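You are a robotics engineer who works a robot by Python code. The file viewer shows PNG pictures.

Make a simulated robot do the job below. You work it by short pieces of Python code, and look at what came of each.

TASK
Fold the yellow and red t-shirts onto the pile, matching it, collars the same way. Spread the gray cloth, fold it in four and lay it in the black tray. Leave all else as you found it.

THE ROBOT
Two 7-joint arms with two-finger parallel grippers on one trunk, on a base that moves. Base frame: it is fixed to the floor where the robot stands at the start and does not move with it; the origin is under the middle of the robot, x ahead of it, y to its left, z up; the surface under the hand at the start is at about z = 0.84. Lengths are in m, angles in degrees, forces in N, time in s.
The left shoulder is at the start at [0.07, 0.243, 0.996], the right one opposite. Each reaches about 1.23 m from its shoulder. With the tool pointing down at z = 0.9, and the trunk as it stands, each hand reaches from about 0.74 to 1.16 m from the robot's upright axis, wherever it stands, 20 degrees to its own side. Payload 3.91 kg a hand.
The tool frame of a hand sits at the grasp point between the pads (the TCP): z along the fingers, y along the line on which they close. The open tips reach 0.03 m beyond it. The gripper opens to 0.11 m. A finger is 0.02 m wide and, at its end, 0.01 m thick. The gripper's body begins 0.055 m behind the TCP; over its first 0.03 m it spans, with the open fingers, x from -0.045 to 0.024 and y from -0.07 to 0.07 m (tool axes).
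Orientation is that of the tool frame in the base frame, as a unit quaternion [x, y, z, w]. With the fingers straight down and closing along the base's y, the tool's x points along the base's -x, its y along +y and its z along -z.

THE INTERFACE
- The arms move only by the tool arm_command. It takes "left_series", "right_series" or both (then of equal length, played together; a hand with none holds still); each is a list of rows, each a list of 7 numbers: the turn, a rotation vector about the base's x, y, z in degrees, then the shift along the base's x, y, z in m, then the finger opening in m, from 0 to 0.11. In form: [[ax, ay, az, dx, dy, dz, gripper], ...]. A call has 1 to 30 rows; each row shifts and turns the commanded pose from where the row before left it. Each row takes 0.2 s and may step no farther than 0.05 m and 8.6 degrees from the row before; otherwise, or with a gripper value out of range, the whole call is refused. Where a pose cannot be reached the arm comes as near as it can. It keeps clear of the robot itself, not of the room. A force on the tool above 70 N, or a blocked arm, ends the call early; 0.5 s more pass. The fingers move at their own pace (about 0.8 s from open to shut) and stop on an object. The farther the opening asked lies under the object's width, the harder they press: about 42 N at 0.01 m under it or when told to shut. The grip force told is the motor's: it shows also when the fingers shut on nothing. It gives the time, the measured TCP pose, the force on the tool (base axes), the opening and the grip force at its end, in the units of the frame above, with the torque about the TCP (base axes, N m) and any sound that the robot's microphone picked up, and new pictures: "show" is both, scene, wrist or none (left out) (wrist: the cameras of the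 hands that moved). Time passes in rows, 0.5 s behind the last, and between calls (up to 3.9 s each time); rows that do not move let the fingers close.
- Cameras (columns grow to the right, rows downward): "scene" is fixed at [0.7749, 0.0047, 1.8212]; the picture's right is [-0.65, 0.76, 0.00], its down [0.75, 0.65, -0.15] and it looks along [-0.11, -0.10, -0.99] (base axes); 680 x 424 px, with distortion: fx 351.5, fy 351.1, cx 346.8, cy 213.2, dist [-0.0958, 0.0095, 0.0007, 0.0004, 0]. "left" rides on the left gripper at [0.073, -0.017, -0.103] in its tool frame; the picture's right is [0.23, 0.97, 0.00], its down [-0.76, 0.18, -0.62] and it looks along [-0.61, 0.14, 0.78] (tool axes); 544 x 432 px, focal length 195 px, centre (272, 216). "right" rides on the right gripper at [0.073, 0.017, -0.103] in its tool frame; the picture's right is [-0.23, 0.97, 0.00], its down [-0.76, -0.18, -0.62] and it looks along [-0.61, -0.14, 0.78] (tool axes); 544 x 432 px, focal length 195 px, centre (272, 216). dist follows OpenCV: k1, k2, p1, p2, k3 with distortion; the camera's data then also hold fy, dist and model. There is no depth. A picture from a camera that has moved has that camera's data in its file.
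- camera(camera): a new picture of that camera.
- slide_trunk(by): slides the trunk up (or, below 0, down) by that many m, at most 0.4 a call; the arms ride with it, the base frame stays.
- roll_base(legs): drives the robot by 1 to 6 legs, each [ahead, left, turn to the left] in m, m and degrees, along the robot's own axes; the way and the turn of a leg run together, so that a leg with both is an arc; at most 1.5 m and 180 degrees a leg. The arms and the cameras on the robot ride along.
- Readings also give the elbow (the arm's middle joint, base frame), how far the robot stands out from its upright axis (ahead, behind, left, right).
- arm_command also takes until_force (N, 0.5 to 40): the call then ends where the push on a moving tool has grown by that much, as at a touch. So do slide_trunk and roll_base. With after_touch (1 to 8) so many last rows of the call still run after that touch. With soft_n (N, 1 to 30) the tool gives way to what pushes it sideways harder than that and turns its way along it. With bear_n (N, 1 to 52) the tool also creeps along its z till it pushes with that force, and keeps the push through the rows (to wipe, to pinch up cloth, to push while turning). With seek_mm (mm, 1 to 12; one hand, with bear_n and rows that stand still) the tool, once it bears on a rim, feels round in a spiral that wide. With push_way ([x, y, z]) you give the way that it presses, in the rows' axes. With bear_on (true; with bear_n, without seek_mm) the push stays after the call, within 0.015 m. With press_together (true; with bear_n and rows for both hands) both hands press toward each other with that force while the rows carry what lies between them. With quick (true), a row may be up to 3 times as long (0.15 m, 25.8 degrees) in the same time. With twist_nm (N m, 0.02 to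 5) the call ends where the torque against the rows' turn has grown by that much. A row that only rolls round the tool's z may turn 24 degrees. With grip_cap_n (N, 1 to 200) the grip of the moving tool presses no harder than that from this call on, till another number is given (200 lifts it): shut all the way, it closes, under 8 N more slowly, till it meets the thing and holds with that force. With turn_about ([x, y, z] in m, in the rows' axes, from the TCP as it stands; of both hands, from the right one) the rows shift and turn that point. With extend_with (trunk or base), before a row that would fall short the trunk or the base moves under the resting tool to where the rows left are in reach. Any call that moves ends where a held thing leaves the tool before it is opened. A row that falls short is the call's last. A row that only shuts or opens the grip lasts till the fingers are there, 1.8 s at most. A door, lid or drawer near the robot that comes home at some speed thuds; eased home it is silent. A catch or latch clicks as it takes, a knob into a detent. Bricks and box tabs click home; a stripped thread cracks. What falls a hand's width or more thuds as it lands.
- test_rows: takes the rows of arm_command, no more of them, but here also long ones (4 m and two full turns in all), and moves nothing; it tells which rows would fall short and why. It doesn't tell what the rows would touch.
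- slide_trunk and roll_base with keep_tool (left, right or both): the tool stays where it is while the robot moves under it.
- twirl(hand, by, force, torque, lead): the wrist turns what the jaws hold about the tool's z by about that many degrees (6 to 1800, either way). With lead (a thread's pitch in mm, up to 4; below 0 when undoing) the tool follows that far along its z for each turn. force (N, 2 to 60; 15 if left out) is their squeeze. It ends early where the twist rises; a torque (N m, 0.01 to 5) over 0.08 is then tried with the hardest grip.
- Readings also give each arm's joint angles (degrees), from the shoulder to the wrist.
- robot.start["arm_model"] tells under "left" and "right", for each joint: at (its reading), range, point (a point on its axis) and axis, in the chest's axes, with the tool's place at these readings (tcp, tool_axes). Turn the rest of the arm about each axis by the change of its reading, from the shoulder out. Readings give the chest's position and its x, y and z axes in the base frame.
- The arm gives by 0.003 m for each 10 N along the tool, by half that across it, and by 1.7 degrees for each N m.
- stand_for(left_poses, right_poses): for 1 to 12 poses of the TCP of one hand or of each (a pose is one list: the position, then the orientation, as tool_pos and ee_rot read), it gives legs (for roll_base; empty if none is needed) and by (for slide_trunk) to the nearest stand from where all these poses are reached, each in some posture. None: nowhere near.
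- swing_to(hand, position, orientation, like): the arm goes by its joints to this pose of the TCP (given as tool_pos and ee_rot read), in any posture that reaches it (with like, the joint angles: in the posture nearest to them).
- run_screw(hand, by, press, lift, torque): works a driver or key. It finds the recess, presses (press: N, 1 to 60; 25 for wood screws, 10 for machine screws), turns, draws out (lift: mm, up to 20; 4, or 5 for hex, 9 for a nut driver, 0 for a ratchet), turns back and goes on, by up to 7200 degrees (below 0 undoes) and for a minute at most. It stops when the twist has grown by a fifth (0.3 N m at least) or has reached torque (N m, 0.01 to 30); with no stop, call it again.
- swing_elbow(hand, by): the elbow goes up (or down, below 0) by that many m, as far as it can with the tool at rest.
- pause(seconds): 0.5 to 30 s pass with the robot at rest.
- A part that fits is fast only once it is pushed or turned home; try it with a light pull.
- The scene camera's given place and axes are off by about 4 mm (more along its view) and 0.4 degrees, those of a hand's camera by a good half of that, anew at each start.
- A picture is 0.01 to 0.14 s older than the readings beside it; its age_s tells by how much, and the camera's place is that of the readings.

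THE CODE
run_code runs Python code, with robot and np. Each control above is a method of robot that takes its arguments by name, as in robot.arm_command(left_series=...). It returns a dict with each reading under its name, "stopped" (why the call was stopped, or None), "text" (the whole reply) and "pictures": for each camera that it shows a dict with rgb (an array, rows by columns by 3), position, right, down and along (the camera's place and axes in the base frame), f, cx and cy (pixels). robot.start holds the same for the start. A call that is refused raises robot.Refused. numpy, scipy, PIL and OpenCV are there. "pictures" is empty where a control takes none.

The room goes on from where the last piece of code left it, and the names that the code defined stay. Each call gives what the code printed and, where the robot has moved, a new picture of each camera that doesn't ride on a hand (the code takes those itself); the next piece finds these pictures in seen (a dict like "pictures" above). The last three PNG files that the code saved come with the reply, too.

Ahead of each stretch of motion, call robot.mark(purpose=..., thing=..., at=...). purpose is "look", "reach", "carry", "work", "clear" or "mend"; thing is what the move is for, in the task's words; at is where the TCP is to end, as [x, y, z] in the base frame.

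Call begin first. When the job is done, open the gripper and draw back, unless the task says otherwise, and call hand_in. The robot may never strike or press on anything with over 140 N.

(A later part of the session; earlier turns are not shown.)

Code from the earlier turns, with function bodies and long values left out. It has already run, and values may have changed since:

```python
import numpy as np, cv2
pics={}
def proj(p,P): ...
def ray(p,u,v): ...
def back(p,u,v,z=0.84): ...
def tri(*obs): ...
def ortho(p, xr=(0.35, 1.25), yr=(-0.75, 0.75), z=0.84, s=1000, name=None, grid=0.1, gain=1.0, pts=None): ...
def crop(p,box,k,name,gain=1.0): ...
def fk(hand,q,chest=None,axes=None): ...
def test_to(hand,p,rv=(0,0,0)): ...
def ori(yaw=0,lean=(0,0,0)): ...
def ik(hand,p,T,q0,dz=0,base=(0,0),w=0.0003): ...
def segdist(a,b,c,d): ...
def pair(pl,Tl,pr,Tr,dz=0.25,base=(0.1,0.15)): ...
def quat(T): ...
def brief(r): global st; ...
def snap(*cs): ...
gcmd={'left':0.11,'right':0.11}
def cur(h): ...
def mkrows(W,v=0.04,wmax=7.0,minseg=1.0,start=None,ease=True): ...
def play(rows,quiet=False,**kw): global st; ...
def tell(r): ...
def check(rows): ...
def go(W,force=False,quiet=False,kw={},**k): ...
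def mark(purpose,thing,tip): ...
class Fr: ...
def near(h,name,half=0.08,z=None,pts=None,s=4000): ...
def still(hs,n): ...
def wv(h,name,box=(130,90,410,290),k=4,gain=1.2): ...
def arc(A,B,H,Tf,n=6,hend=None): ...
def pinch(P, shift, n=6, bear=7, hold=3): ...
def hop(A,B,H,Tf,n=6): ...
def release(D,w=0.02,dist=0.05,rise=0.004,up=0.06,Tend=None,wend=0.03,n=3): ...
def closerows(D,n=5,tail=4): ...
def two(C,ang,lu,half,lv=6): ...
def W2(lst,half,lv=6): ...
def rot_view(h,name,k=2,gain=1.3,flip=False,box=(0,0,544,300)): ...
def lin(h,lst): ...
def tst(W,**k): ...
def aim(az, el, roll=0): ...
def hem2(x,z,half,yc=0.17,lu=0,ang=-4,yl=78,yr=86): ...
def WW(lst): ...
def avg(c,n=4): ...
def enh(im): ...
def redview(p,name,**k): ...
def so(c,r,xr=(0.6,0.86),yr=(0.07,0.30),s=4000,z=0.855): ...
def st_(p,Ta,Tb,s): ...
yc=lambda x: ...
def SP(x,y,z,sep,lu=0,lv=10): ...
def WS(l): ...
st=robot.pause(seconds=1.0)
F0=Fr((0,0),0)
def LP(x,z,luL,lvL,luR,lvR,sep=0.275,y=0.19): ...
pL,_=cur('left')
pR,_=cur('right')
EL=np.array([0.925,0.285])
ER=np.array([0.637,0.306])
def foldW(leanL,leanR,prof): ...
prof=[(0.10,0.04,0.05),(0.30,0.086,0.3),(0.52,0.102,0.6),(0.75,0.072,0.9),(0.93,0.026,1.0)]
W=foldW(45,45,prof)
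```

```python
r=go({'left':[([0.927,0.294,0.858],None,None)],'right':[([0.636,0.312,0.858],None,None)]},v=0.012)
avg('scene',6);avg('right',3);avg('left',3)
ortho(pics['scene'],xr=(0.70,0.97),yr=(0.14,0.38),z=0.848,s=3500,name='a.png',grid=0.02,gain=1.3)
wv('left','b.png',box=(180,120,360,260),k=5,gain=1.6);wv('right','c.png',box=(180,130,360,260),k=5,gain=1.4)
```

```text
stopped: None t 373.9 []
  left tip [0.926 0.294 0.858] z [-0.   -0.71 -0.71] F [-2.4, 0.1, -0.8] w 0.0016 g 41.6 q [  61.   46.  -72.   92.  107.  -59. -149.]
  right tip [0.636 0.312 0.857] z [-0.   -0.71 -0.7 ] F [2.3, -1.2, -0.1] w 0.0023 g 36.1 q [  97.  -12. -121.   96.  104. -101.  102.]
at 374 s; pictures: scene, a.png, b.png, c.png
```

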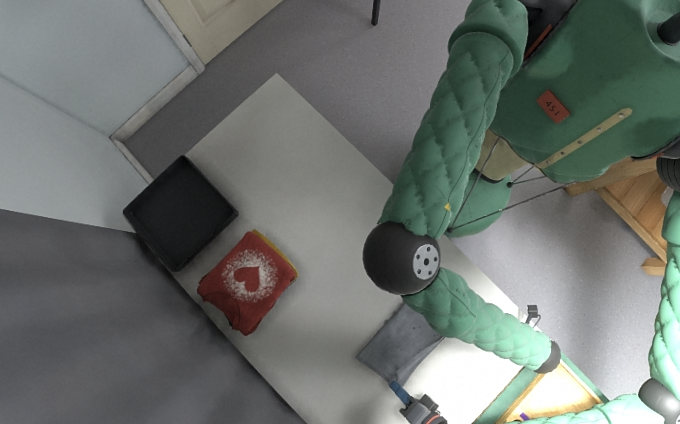

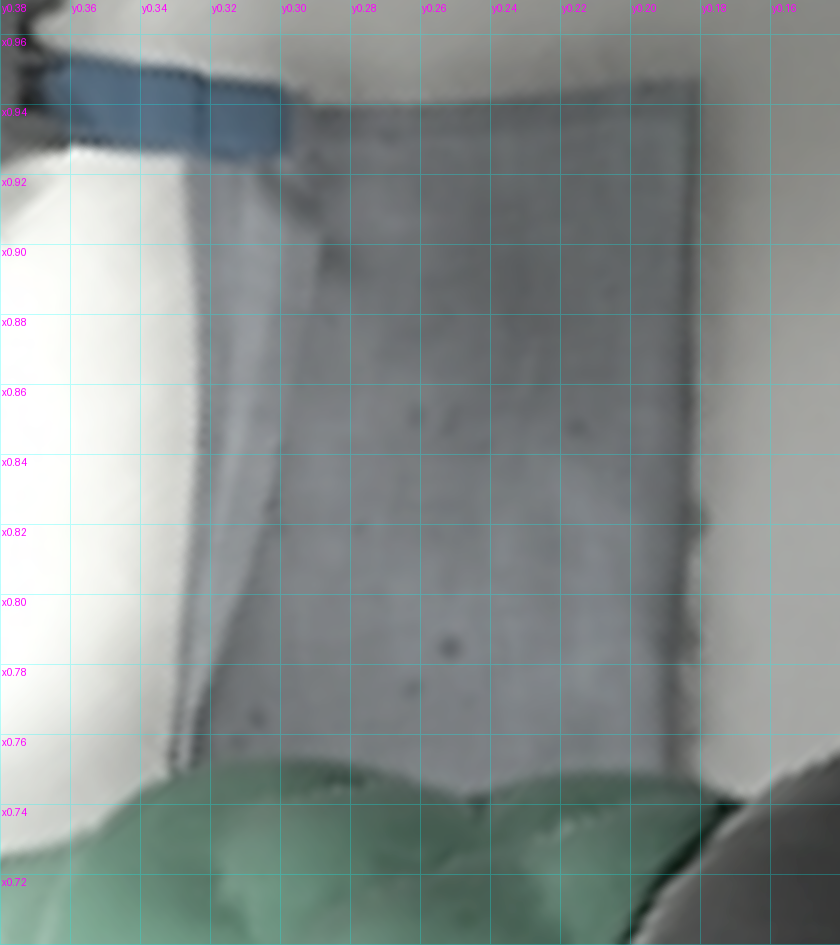

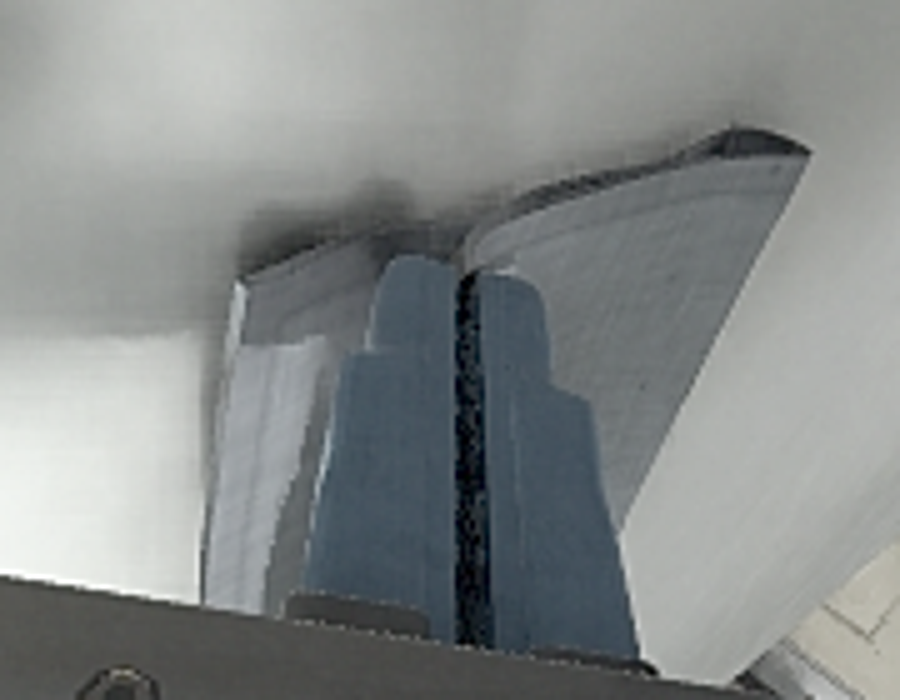

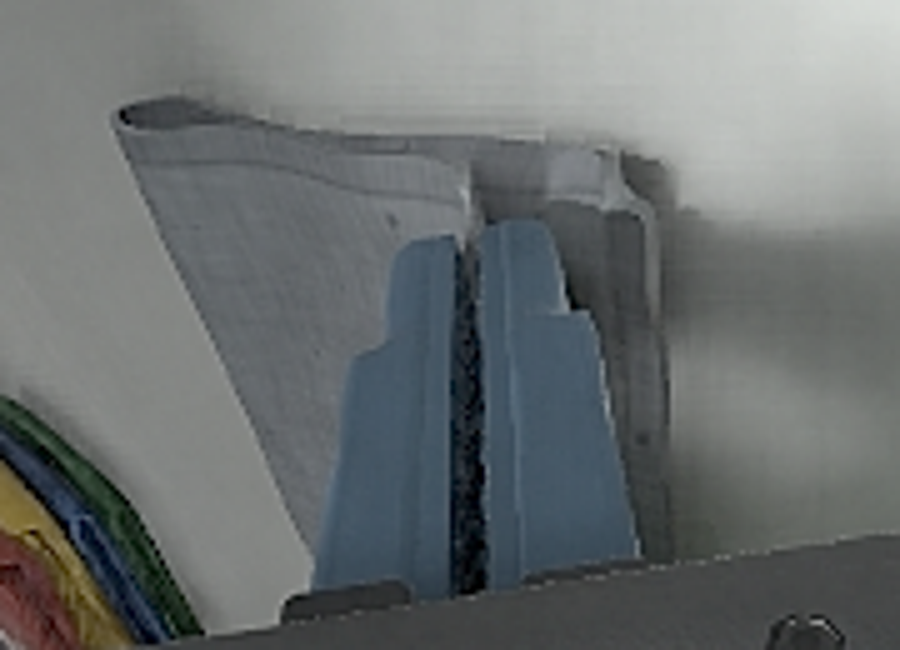

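```python
pL,TL=cur('left');pR,TR=cur('right')
mark('clear','gray cloth',pR+[0,0.012,0.0])
W={'left':[(pL+[0,0,0.001],None,0.016),(pL+[0,0.001,0.002],None,0.016),(pL+[0,0.002,0.002],None,0.016),(pL+[0,0.012,0.001],F0.T(-180,lv=36),0.016)],
   'right':[(pR+[0,0,0.001],None,0.016),(pR+[0,0.001,0.002],None,0.016),(pR+[0,0.002,0.002],None,0.016),(pR+[0,0.012,0.002],F0.T(0,lv=36),0.016)]}
r=go(W,v=0.006,ease=False)
avg('scene',6);avg('right',3);avg('left',3)
ortho(pics['scene'],xr=(0.70,0.97),yr=(0.14,0.38),z=0.848,s=3500,name='a.png',grid=0.02,gain=1.3)
wv('left','b.png',box=(180,120,360,260),k=5,gain=1.6);wv('right','c.png',box=(180,130,360,260),k=5,gain=1.4)
```

```text
stopped: None t 380.2 []
  left tip [0.927 0.306 0.859] z [ 0.01 -0.59 -0.81] F [0.0, 0.0, -0.5] w 0.0148 g 0.1 q [  66.   47.  -77.   93.  101.  -61. -143.]
  right tip [0.636 0.324 0.859] z [ 0.   -0.59 -0.81] F [-0.1, -0.7, -0.2] w 0.0152 g 0.1 q [  97.   -9. -119.   98.  101.  -95.  103.]
at 380 s; pictures: scene, a.png, b.png, c.png
```

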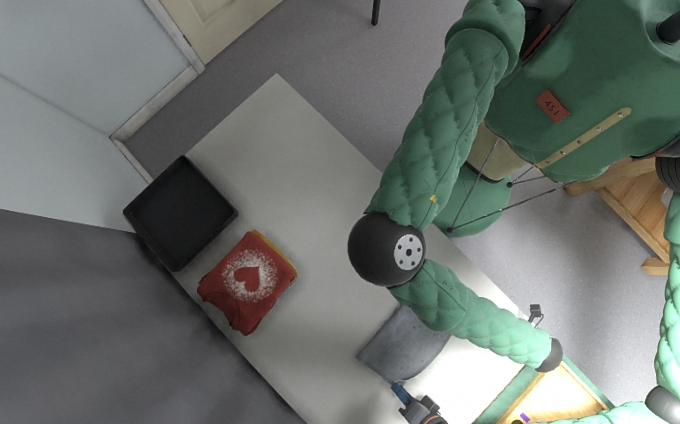

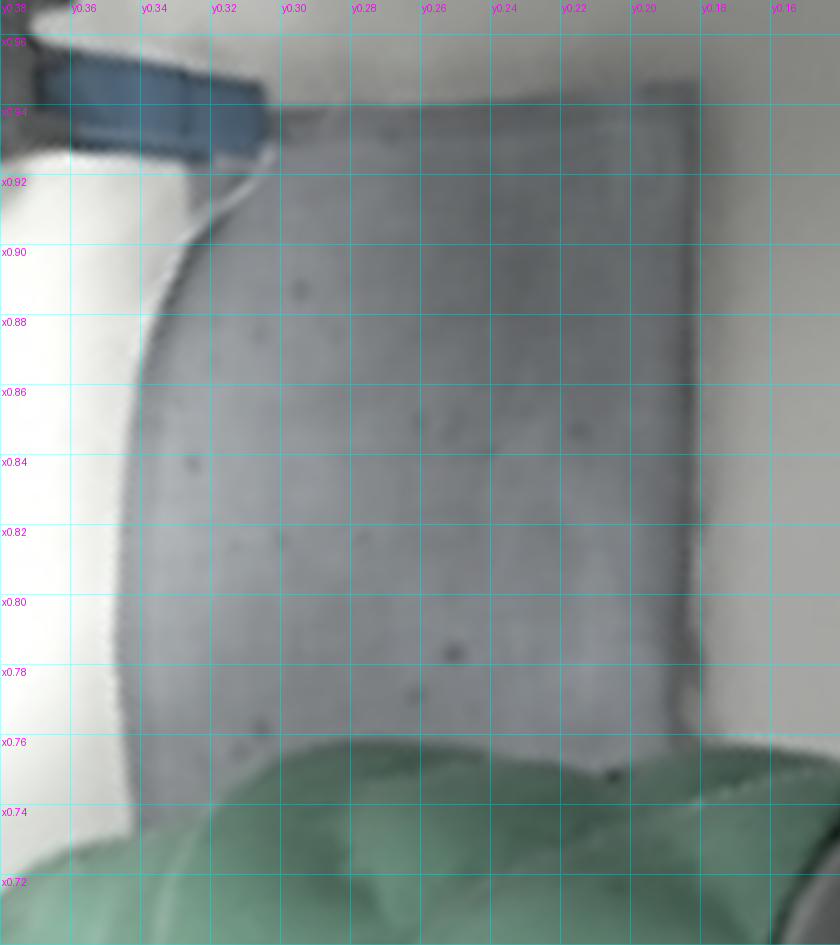

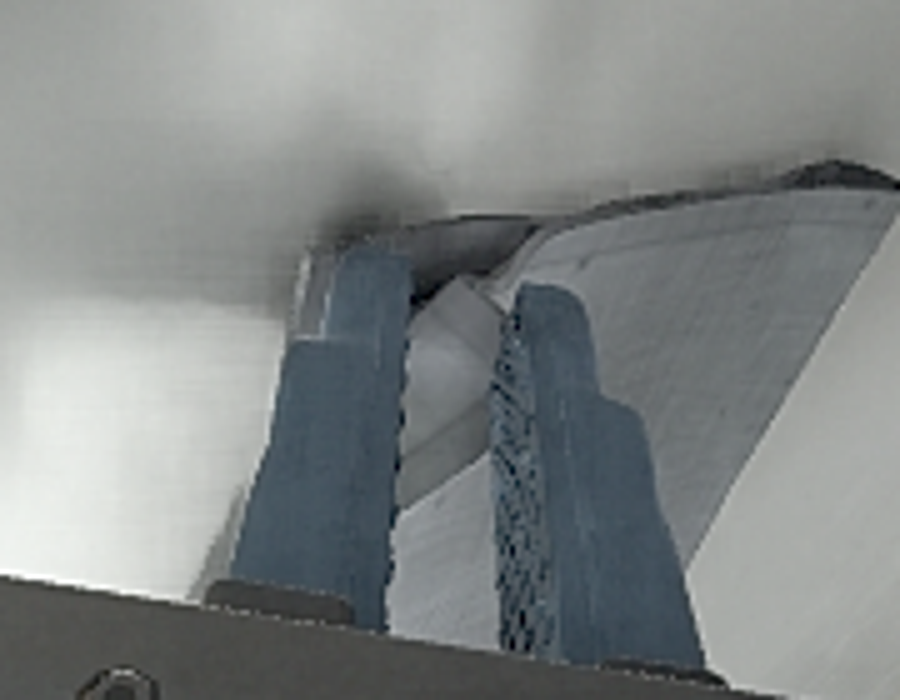

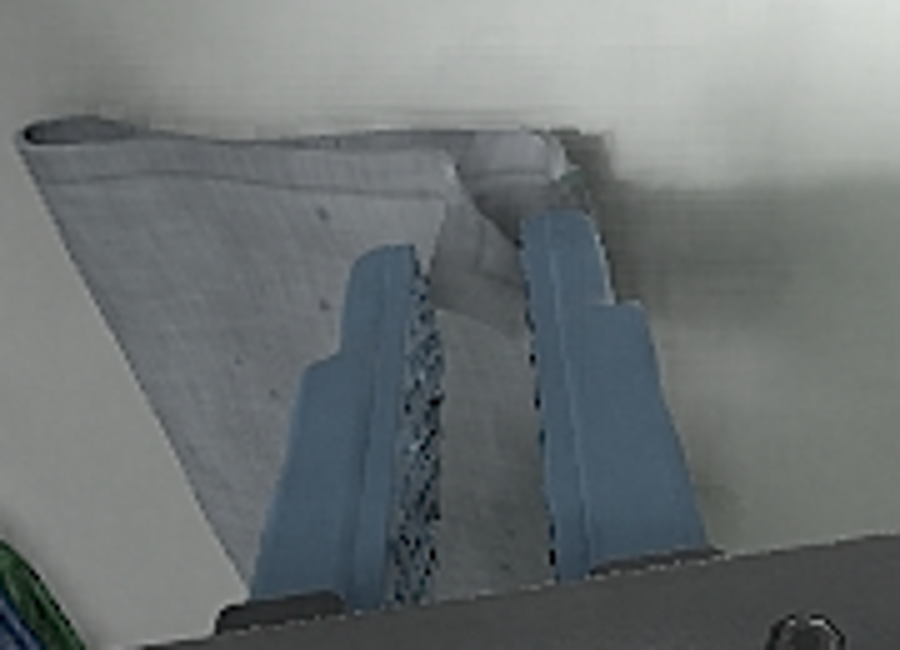

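```python
pL,TL=cur('left');pR,TR=cur('right')
mark('work','gray cloth',[0.622,0.385,0.855])
W={'left':[([0.930,0.322,0.8535],F0.T(-180,lv=16),0.014),([0.936,0.345,0.850],F0.T(-180,lv=5),0.014),([0.941,0.366,0.851],F0.T(-180,lv=3),0.014),([0.938,0.378,0.875],F0.T(-175,lv=3),0.02)],
   'right':[([0.633,0.340,0.8535],F0.T(0,lv=16),0.014),([0.627,0.362,0.850],F0.T(0,lv=5),0.014),([0.622,0.382,0.851],F0.T(0,lv=3),0.014),([0.624,0.392,0.875],F0.T(5,lv=3),0.02)]}
r=go(W,v=0.014)
avg('scene',6);avg('right',3);avg('left',3)
ortho(pics['scene'],xr=(0.58,0.98),yr=(0.12,0.42),z=0.845,s=2200,name='a.png',grid=0.02,gain=1.2)
wv('left','b.png',box=(220,120,440,280),k=4,gain=1.5);wv('right','c.png',box=(110,120,330,280),k=4,gain=1.3)
```

```text
stopped: None t 382.9 []
  left tip [0.938 0.378 0.876] z [ 0.   -0.05 -1.  ] F [-0.9, 0.2, -0.1] w 0.0187 g 0.0 q [  78.   44.  -88.   93.   82.  -82. -126.]
  right tip [0.624 0.392 0.875] z [-0.   -0.05 -1.  ] F [-0.2, -0.2, -0.1] w 0.0203 g 0.1 q [  94.    0. -110.  107.   89.  -73.  101.]
at 383 s; pictures: scene, a.png, b.png, c.png
```

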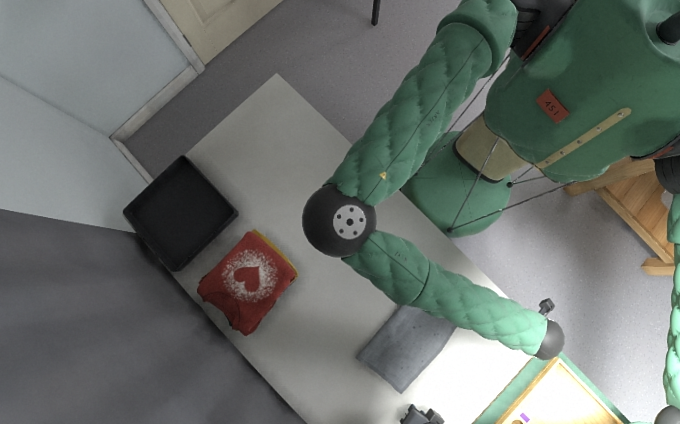

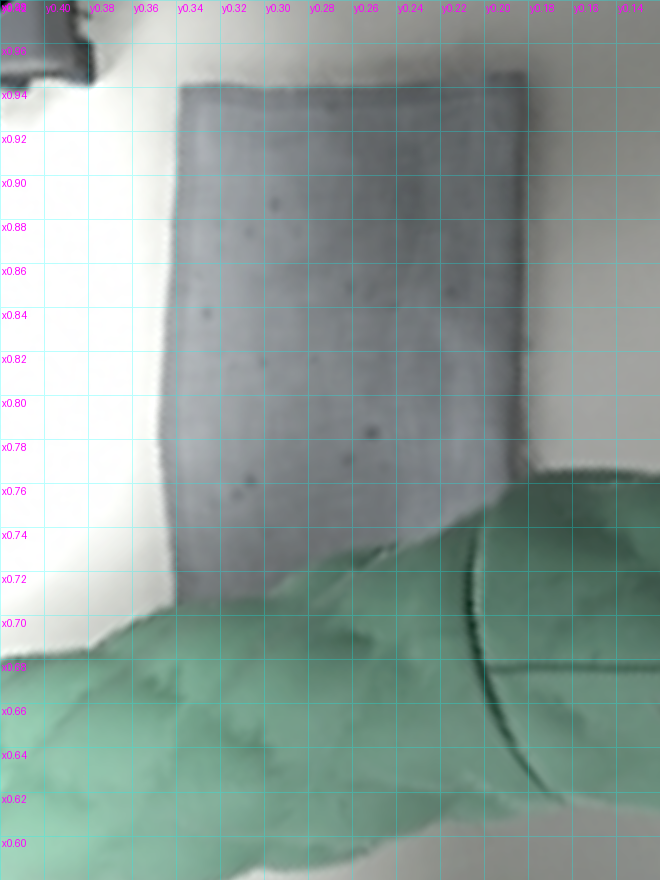

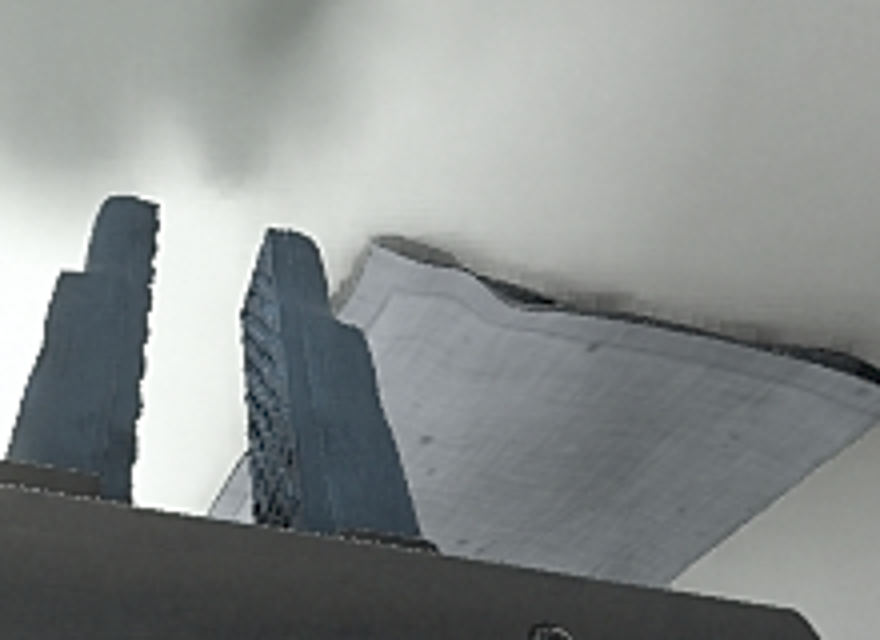

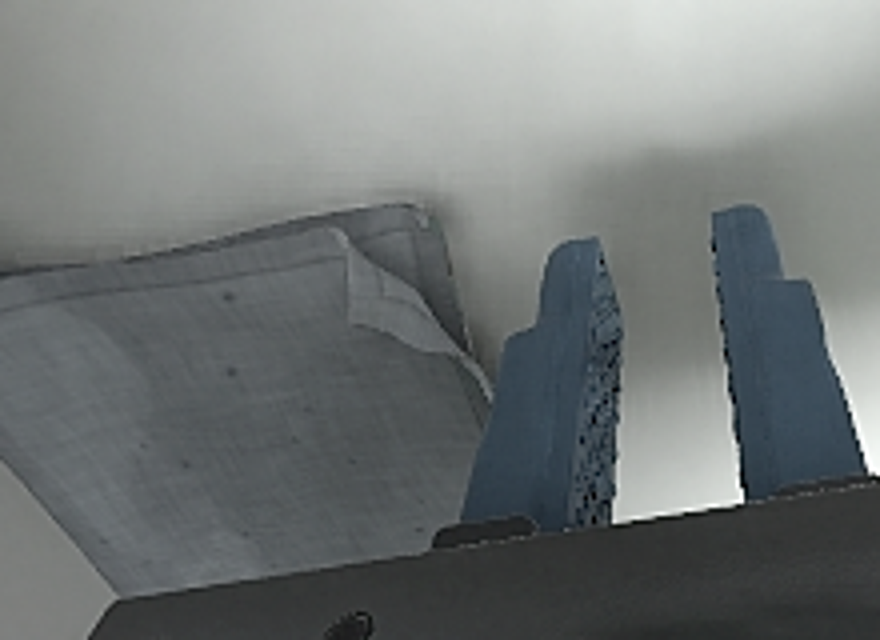

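```python
ortho(pics['right'],xr=(0.59,0.74),yr=(0.15,0.38),z=0.844,s=4500,name='a.png',grid=0.02,gain=1.3)
ortho(pics['left'],xr=(0.82,0.97),yr=(0.15,0.38),z=0.844,s=4500,name='b.png',grid=0.02,gain=1.3)
```

```text
at 383 s; pictures: a.png, b.png
```

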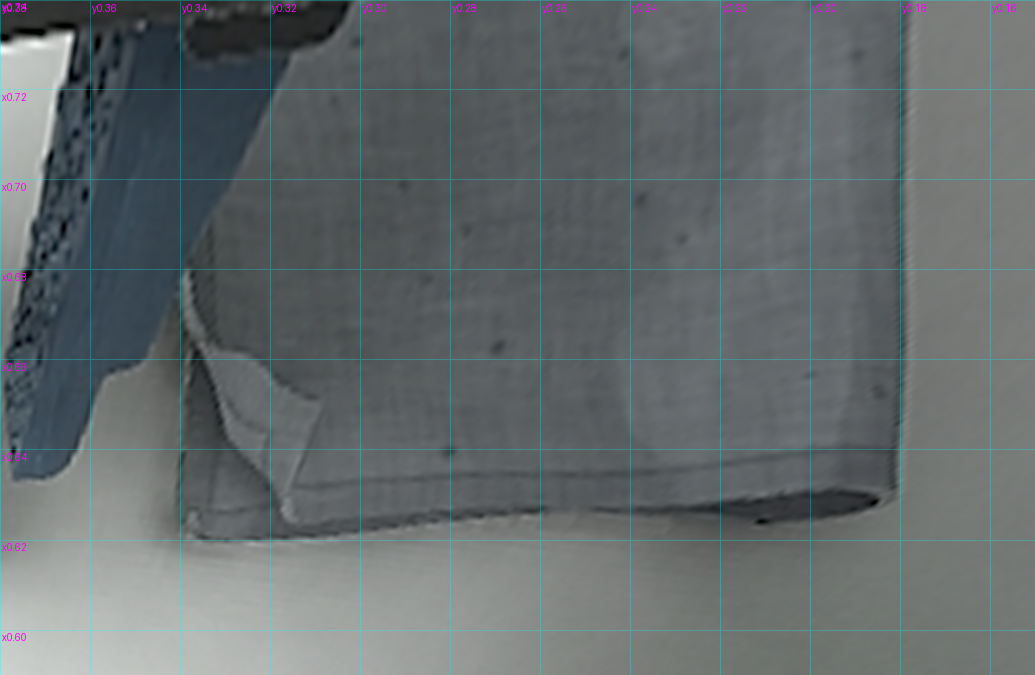

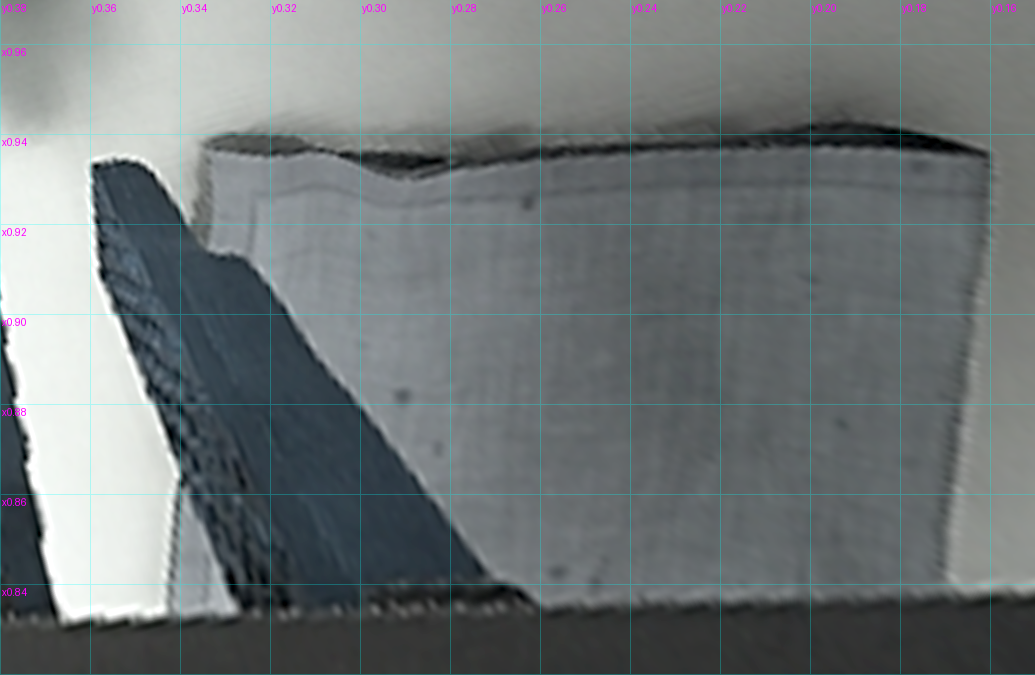

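```python
W={'right':[([0.632,0.32,0.905],F0.T(35,lv=0),0.026),([0.648,0.21,0.895],F0.T(80,lv=-5),0.03),([0.649,0.188,0.868],F0.T(90,lv=-6),0.03)],
   'left':[([0.87,0.37,0.91],F0.T(-145,lv=4),0.026),([0.72,0.315,0.905],F0.T(-103,lv=6),0.03),([0.663,0.298,0.868],F0.T(-90,lv=6),0.03)]}
mark('reach','gray cloth',[0.648,0.324,0.846])
r=go(W,v=0.035,wmax=7.5)
avg('scene',4);avg('right',3);avg('left',3)
ortho(pics['scene'],xr=(0.58,0.98),yr=(0.12,0.42),z=0.845,s=2000,name='a.png',grid=0.02,gain=1.2)
near('left','b.png',half=0.06,z=0.844,s=5000);near('right','c.png',half=0.06,z=0.845,s=5000)
```

```text
stopped: None t 386.3 []
  left tip [0.663 0.298 0.868] z [-0.   -0.11 -0.99] F [-0.9, 0.2, 0.0] w 0.0289 g 0.0 q [ 70.  52. -88. 130.  73. -82. -12.]
  right tip [0.649 0.188 0.868] z [-0.    0.1  -0.99] F [-0.1, 0.1, 0.0] w 0.0304 g 0.1 q [  96.   26. -116.  124.   80.  -62.    9.]
at 386 s; pictures: scene, a.png, b.png, c.png
```

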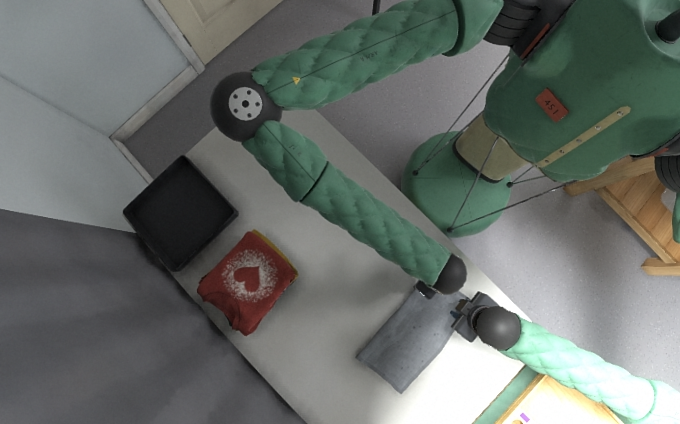

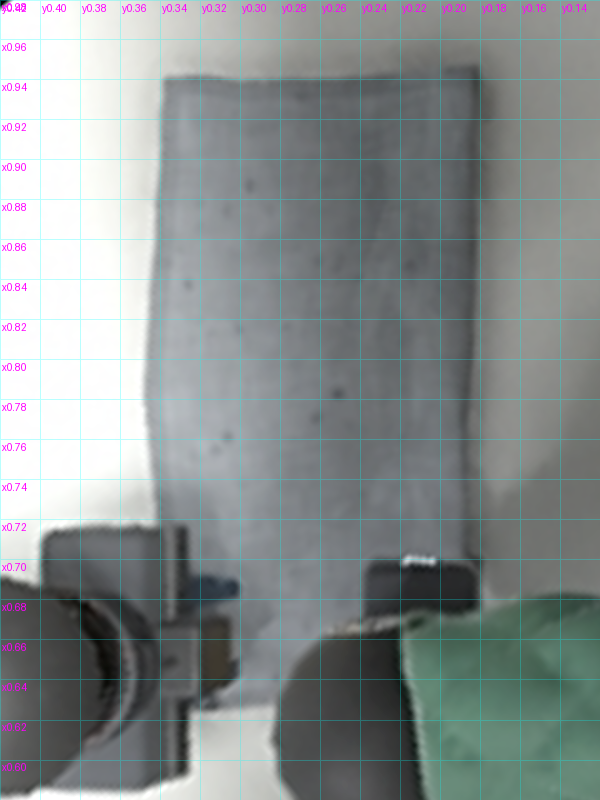

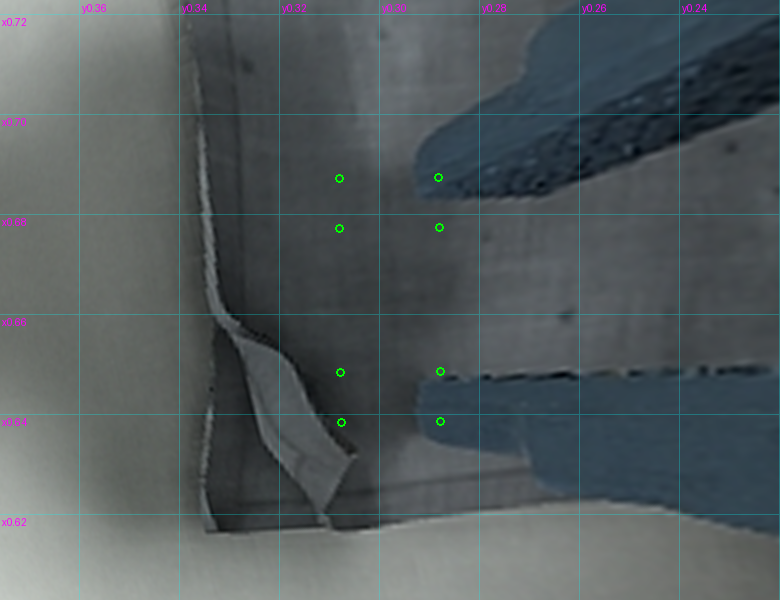

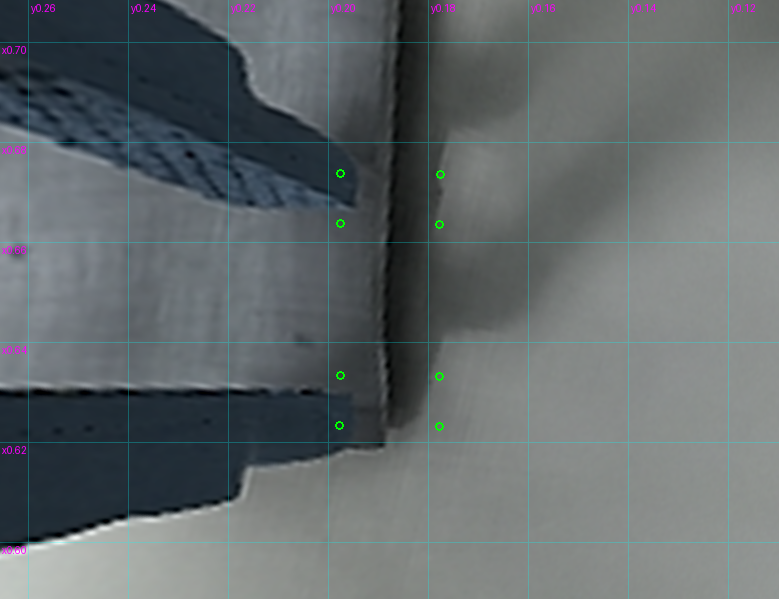

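```python
PL=np.array([0.643,0.321,0.847]); PR=np.array([0.646,0.200,0.848])
TL=F0.T(-90,lv=2);TR=F0.T(90,lv=-2)
W={'left':[([0.657,0.299,0.855],F0.T(-90,lv=5),None),([0.649,0.312,0.851],F0.T(-90,lv=3),None),(PL,TL,None)],
   'right':[([0.648,0.192,0.862],F0.T(90,lv=-5),None),([0.647,0.198,0.856],F0.T(90,lv=-3),None),(PR,TR,None)]}
r=go(W,v=0.011,ease=False)
avg('left',3)
near('left','b.png',half=0.05,z=0.844,s=5000)
```

```text
stopped: None t 387.5 []
  left tip [0.642 0.321 0.847] z [ 0.   -0.04 -1.  ] F [-0.9, 0.0, -0.3] w 0.0289 g 0.0 q [ 69.  54. -90. 132.  70. -84. -12.]
  right tip [0.646 0.2   0.848] z [ 0.    0.04 -1.  ] F [0.1, -0.3, -0.2] w 0.0304 g 0.1 q [  96.   22. -117.  122.   80.  -64.   11.]
at 387 s; pictures: scene, b.png
```

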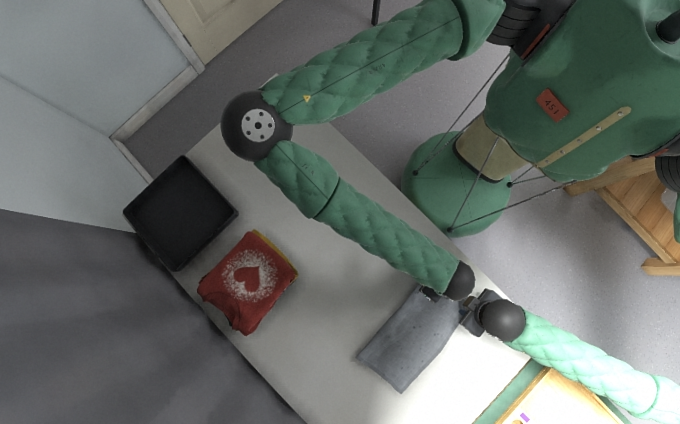

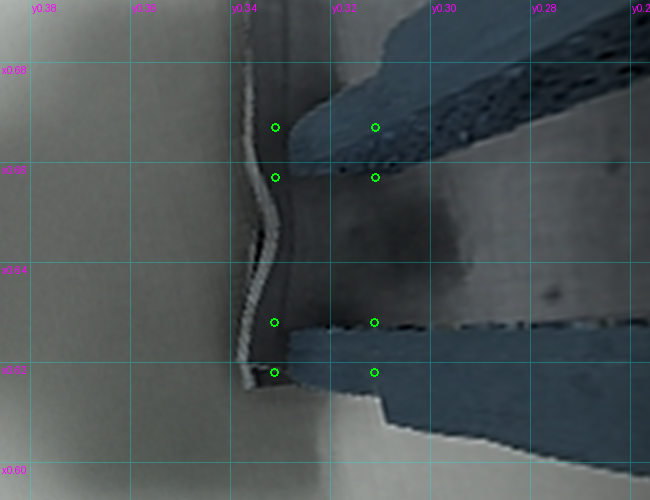

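```python
rows={k:[[0,0,0,0,0,-0.001,gcmd[k.split('_')[0]]]]*3 for k in ['left_series','right_series']}
r=play(rows,bear_n=8,quiet=True)
for _ in range(3):
    if min(abs(st[h+'_ft_force'][2]) for h in ['left','right'])>5: break
    r=play(still(['left','right'],2),bear_n=8,quiet=True)
tell(r)
r=play(closerows({'left':[0.004,0,0],'right':[0.004,0,0]},7),bear_n=8)
avg('left',3);avg('right',3)
wv('left','a.png',box=(220,130,360,250),k=6,gain=1.6);wv('right','b.png',box=(190,130,330,250),k=6,gain=1.5)
```

```text
stopped: None t 388.5 []
  left tip [0.643 0.321 0.842] z [ 0.01 -0.03 -1.  ] F [-1.0, 1.6, 14.4] w 0.0289 g 0.1 q [ 69.  54. -90. 131.  69. -84. -12.]
  right tip [0.646 0.201 0.842] z [-0.    0.04 -1.  ] F [-0.7, -1.8, 14.4] w 0.0304 g 0.0 q [  95.   22. -117.  121.   80.  -64.   11.]
stopped: None t 392.5 []
  left tip [0.647 0.32  0.842] z [ 0.   -0.04 -1.  ] F [-2.6, 0.1, 8.9] w 0.0023 g 42.0 q [ 69.  54. -90. 131.  69. -84. -12.]
  right tip [0.65  0.201 0.843] z [ 0.    0.04 -1.  ] F [-0.2, 1.4, 6.4] w 0.0023 g 42.0 q [  95.   22. -117.  121.   80.  -64.   10.]
at 393 s; pictures: scene, a.png, b.png
```

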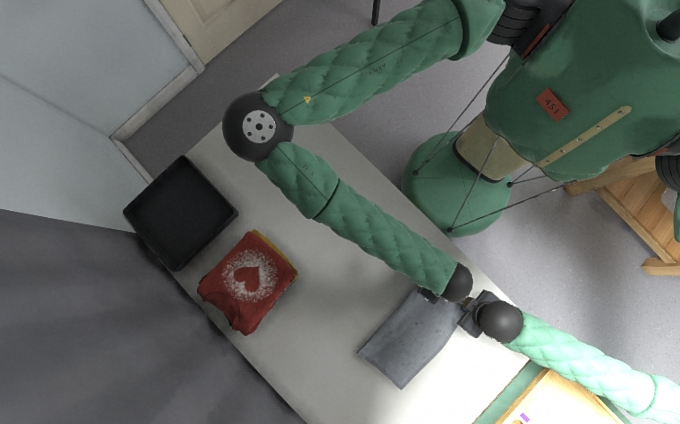

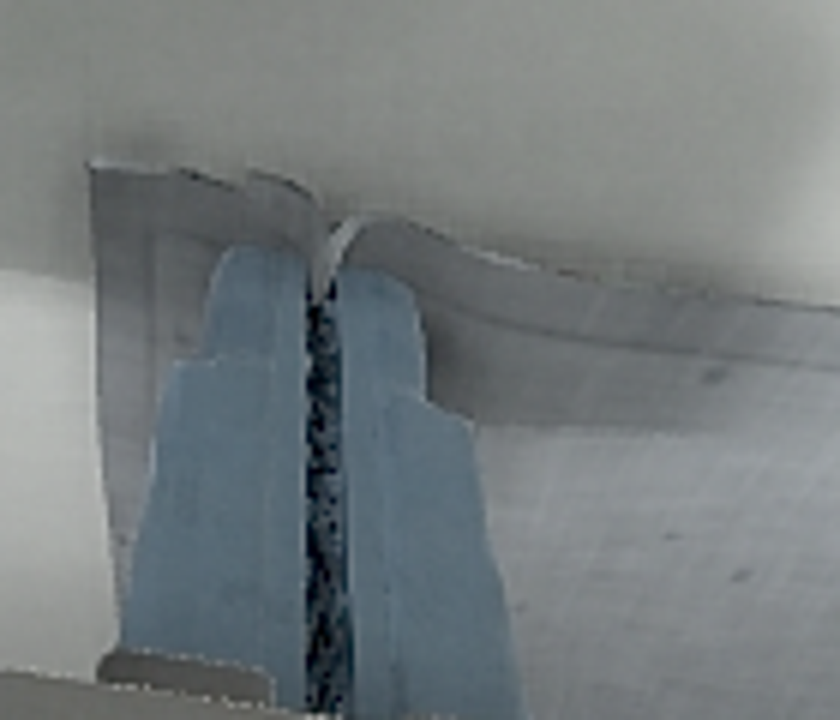

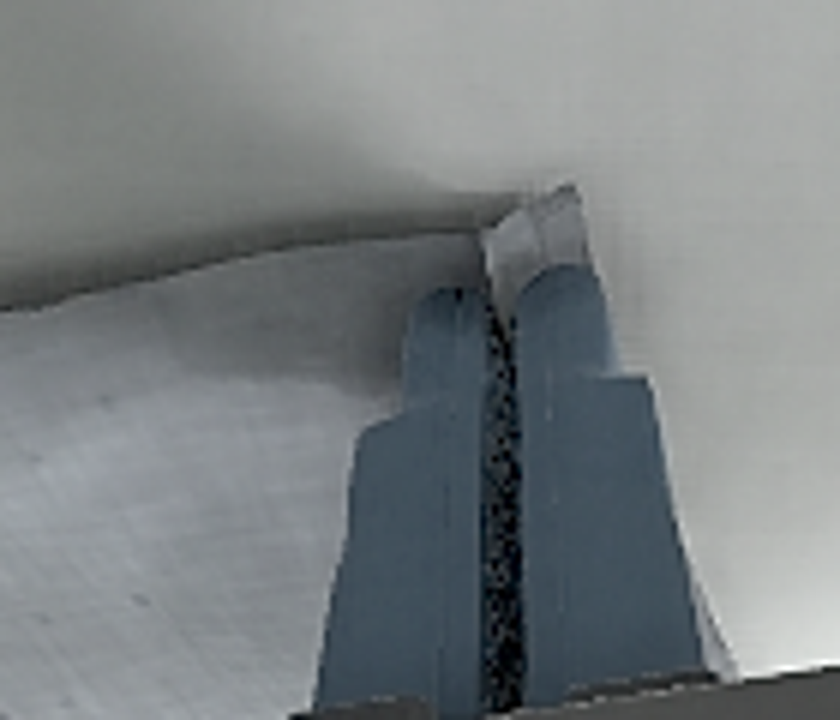

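```python
print(back(pics['left'],220+92/6,130+165/6,0.842),back(pics['left'],220+245/6,130+175/6,0.843),back(pics['left'],220+118/6,130+630/6,0.842))
mark('mend','gray cloth',[0.647,0.320,0.843])
TL=F0.T(-90,lv=1,lu=-2.5)
r=go({'left':[([0.645,0.320,0.847],None,0.006),([0.632,0.319,0.8485],TL,0.035),([0.632,0.319,0.8475],TL,0.035)]},v=0.008,ease=False)
avg('left',3); near('left','b.png',half=0.05,z=0.843,s=5000); wv('left','a.png',box=(220,130,360,250),k=6,gain=1.6)
```

```text
[0.617 0.335 0.842] [0.635 0.338 0.843] [0.63  0.257 0.842]
stopped: None t 393.6 []
  left tip [0.632 0.32  0.845] z [ 0.04 -0.01 -1.  ] F [-0.5, 0.2, -0.1] w 0.0347 g 0.0 q [ 68.  54. -90. 133.  66. -85.  -9.]
  right tip [0.65  0.201 0.843] z [ 0.    0.04 -1.  ] F [-0.4, 0.9, 6.7] w 0.0023 g 42.0 q [  95.   22. -117.  121.   80.  -64.   11.]
at 394 s; pictures: scene, b.png, a.png
```

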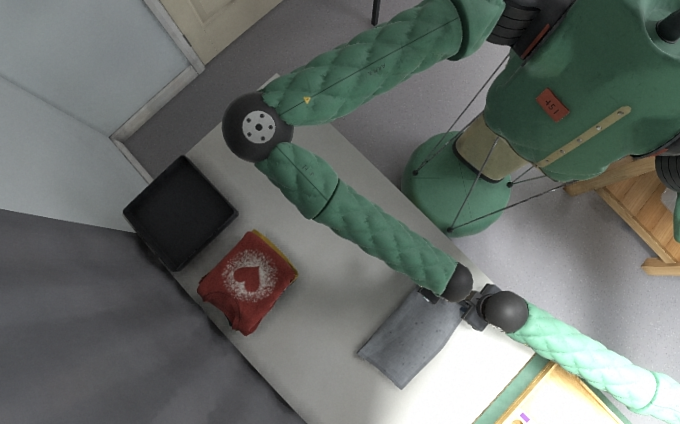

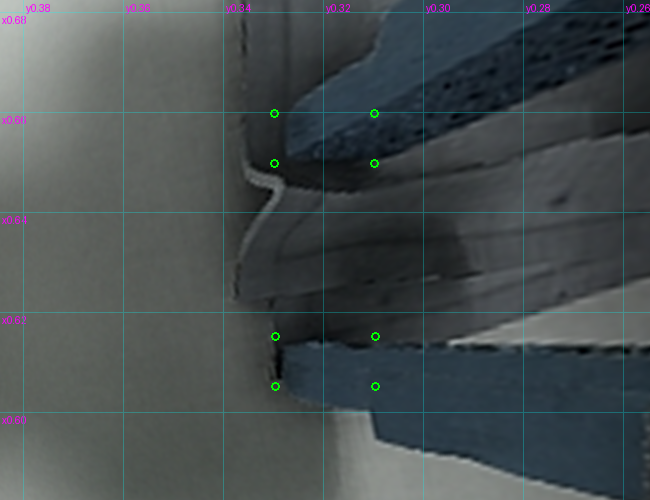

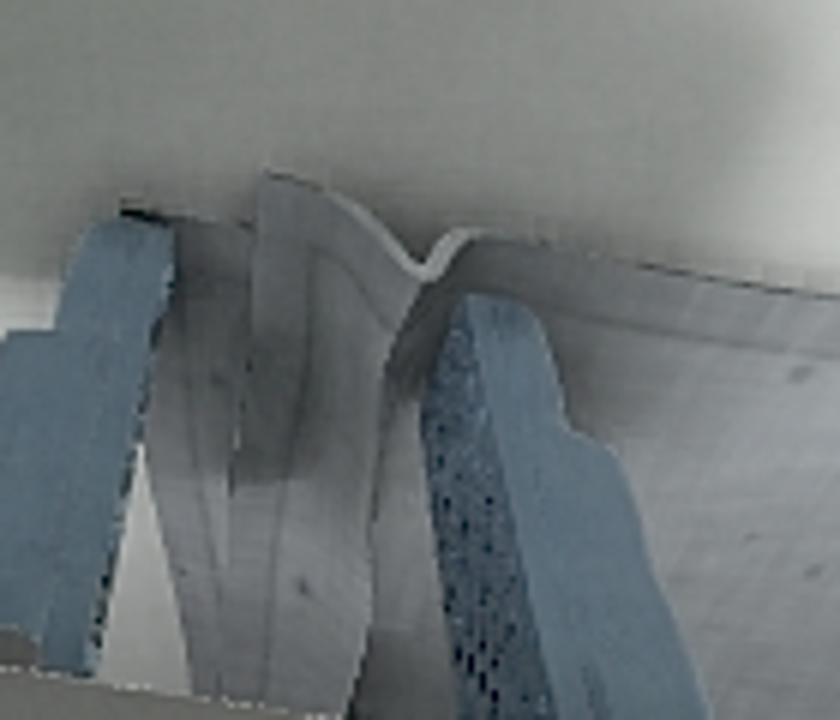

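```python
r=play(still(['left'],3),bear_n=9,quiet=True)
for _ in range(3):
    if abs(st['left_ft_force'][2])>5.5: break
    r=play(still(['left'],2),bear_n=9,quiet=True)
tell(r)
r=play(closerows({'left':[0.017,0,0]},8),bear_n=9)
avg('left',3);avg('scene',3)
wv('left','a.png',box=(220,130,360,250),k=6,gain=1.6)
ortho(pics['scene'],xr=(0.58,0.98),yr=(0.12,0.42),z=0.845,s=2000,name='b.png',grid=0.02,gain=1.2)
```

```text
stopped: None t 394.5 []
  left tip [0.632 0.32  0.842] z [ 0.04 -0.01 -1.  ] F [-0.2, 0.2, 8.8] w 0.0347 g 0.1 q [ 68.  54. -90. 133.  66. -85.  -9.]
  right tip [0.65  0.201 0.843] z [ 0.    0.04 -1.  ] F [0.4, 0.8, 7.0] w 0.0023 g 42.3 q [  95.   22. -117.  121.   80.  -64.   10.]
stopped: None t 397.1 []
  left tip [0.649 0.319 0.842] z [ 0.04 -0.02 -1.  ] F [-2.0, 0.6, 6.1] w 0.0027 g 42.1 q [ 68.  53. -90. 131.  66. -84. -11.]
  right tip [0.65  0.201 0.843] z [ 0.    0.04 -1.  ] F [-0.2, 0.8, 7.4] w 0.0023 g 42.6 q [  95.   22. -117.  121.   80.  -64.   10.]
at 397 s; pictures: scene, a.png, b.png
```

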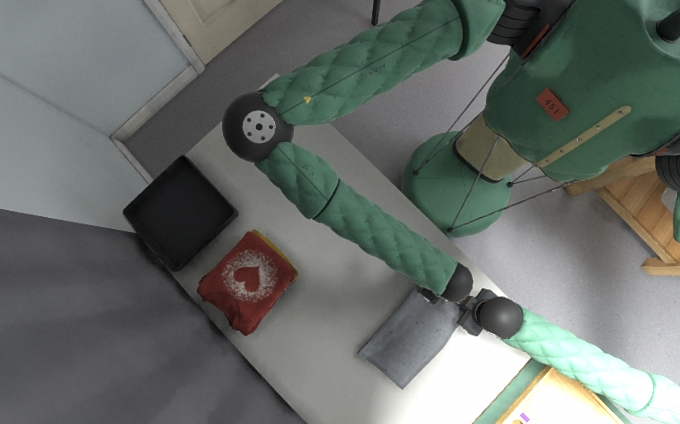

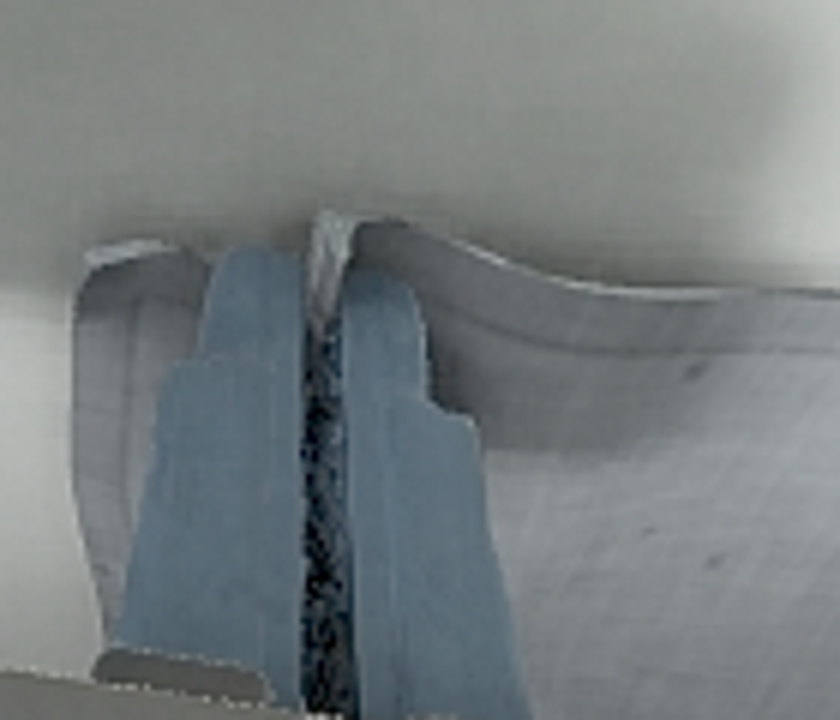

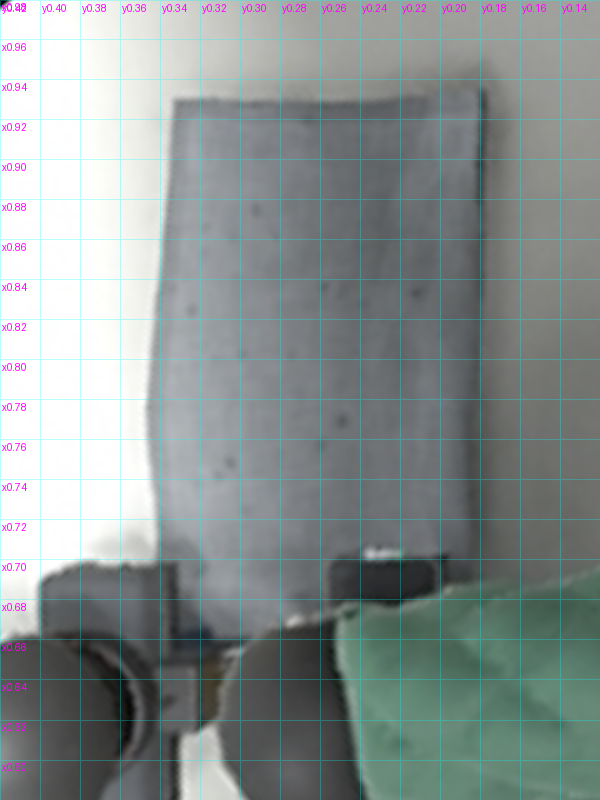

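```python
mark('work','gray cloth',[0.885,0.2,0.86])
r=go({'left':[([0.660,0.319,0.872],F0.T(-90,lv=3),None)],'right':[([0.661,0.200,0.872],F0.T(90,lv=-3),None)]},v=0.015)
avg('left',3);avg('right',3)
wv('left','a.png',box=(210,100,380,250),k=5,gain=1.6);wv('right','b.png',box=(170,100,340,250),k=5,gain=1.5)
```

```text
stopped: None t 399.3 []
  left tip [0.66  0.32  0.869] z [ 0.   -0.05 -1.  ] F [-0.5, -0.8, -0.3] w 0.0027 g 41.8 q [ 70.  54. -87. 130.  72. -84. -13.]
  right tip [0.661 0.2   0.869] z [ 0.    0.05 -1.  ] F [-0.4, 0.7, -0.5] w 0.0023 g 41.8 q [  96.   23. -115.  121.   82.  -65.    9.]
at 399 s; pictures: scene, a.png, b.png
```

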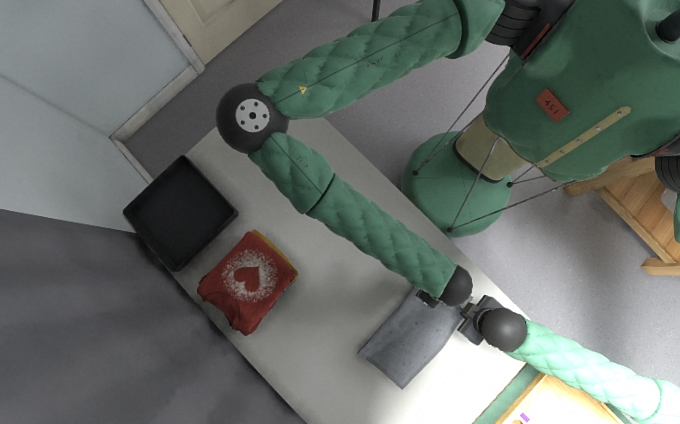

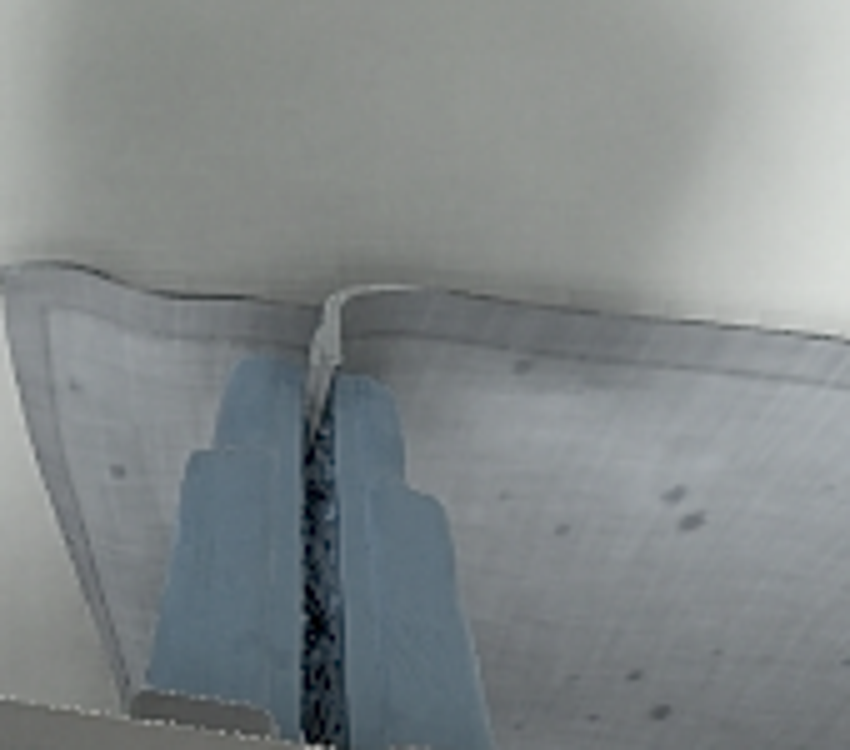

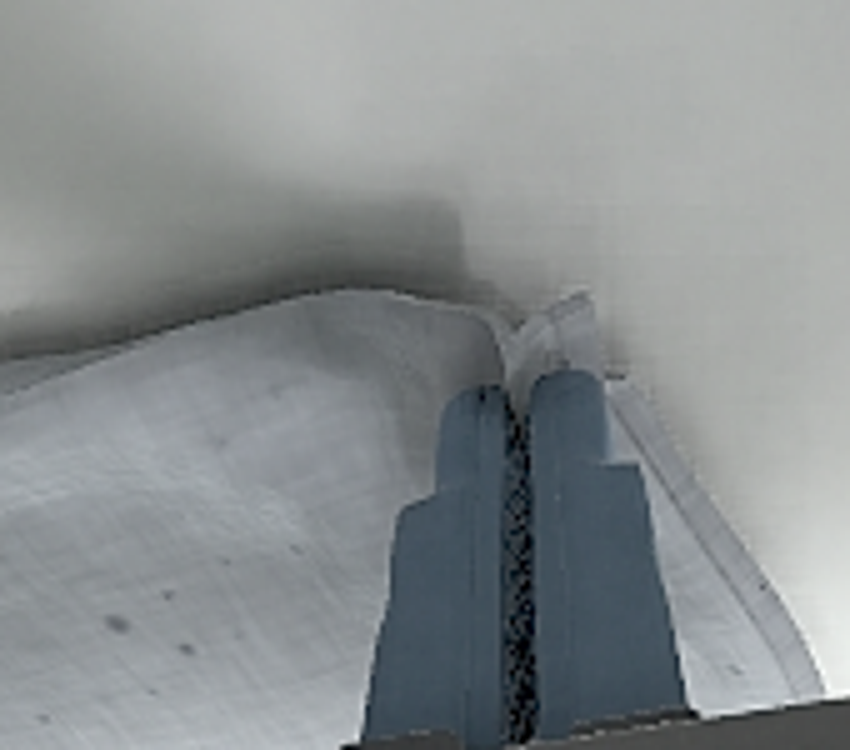

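```python
avg('left',5);avg('right',5)
ortho(pics['left'],xr=(0.58,0.76),yr=(0.19,0.37),z=0.842,s=5000,name='a.png',grid=0.02,gain=1.5)
ortho(pics['right'],xr=(0.58,0.76),yr=(0.16,0.34),z=0.842,s=5000,name='b.png',grid=0.02,gain=1.5)
wv('left','c.png',box=(150,100,420,270),k=4,gain=1.5)
```

```text
at 399 s; pictures: a.png, b.png, c.png
```

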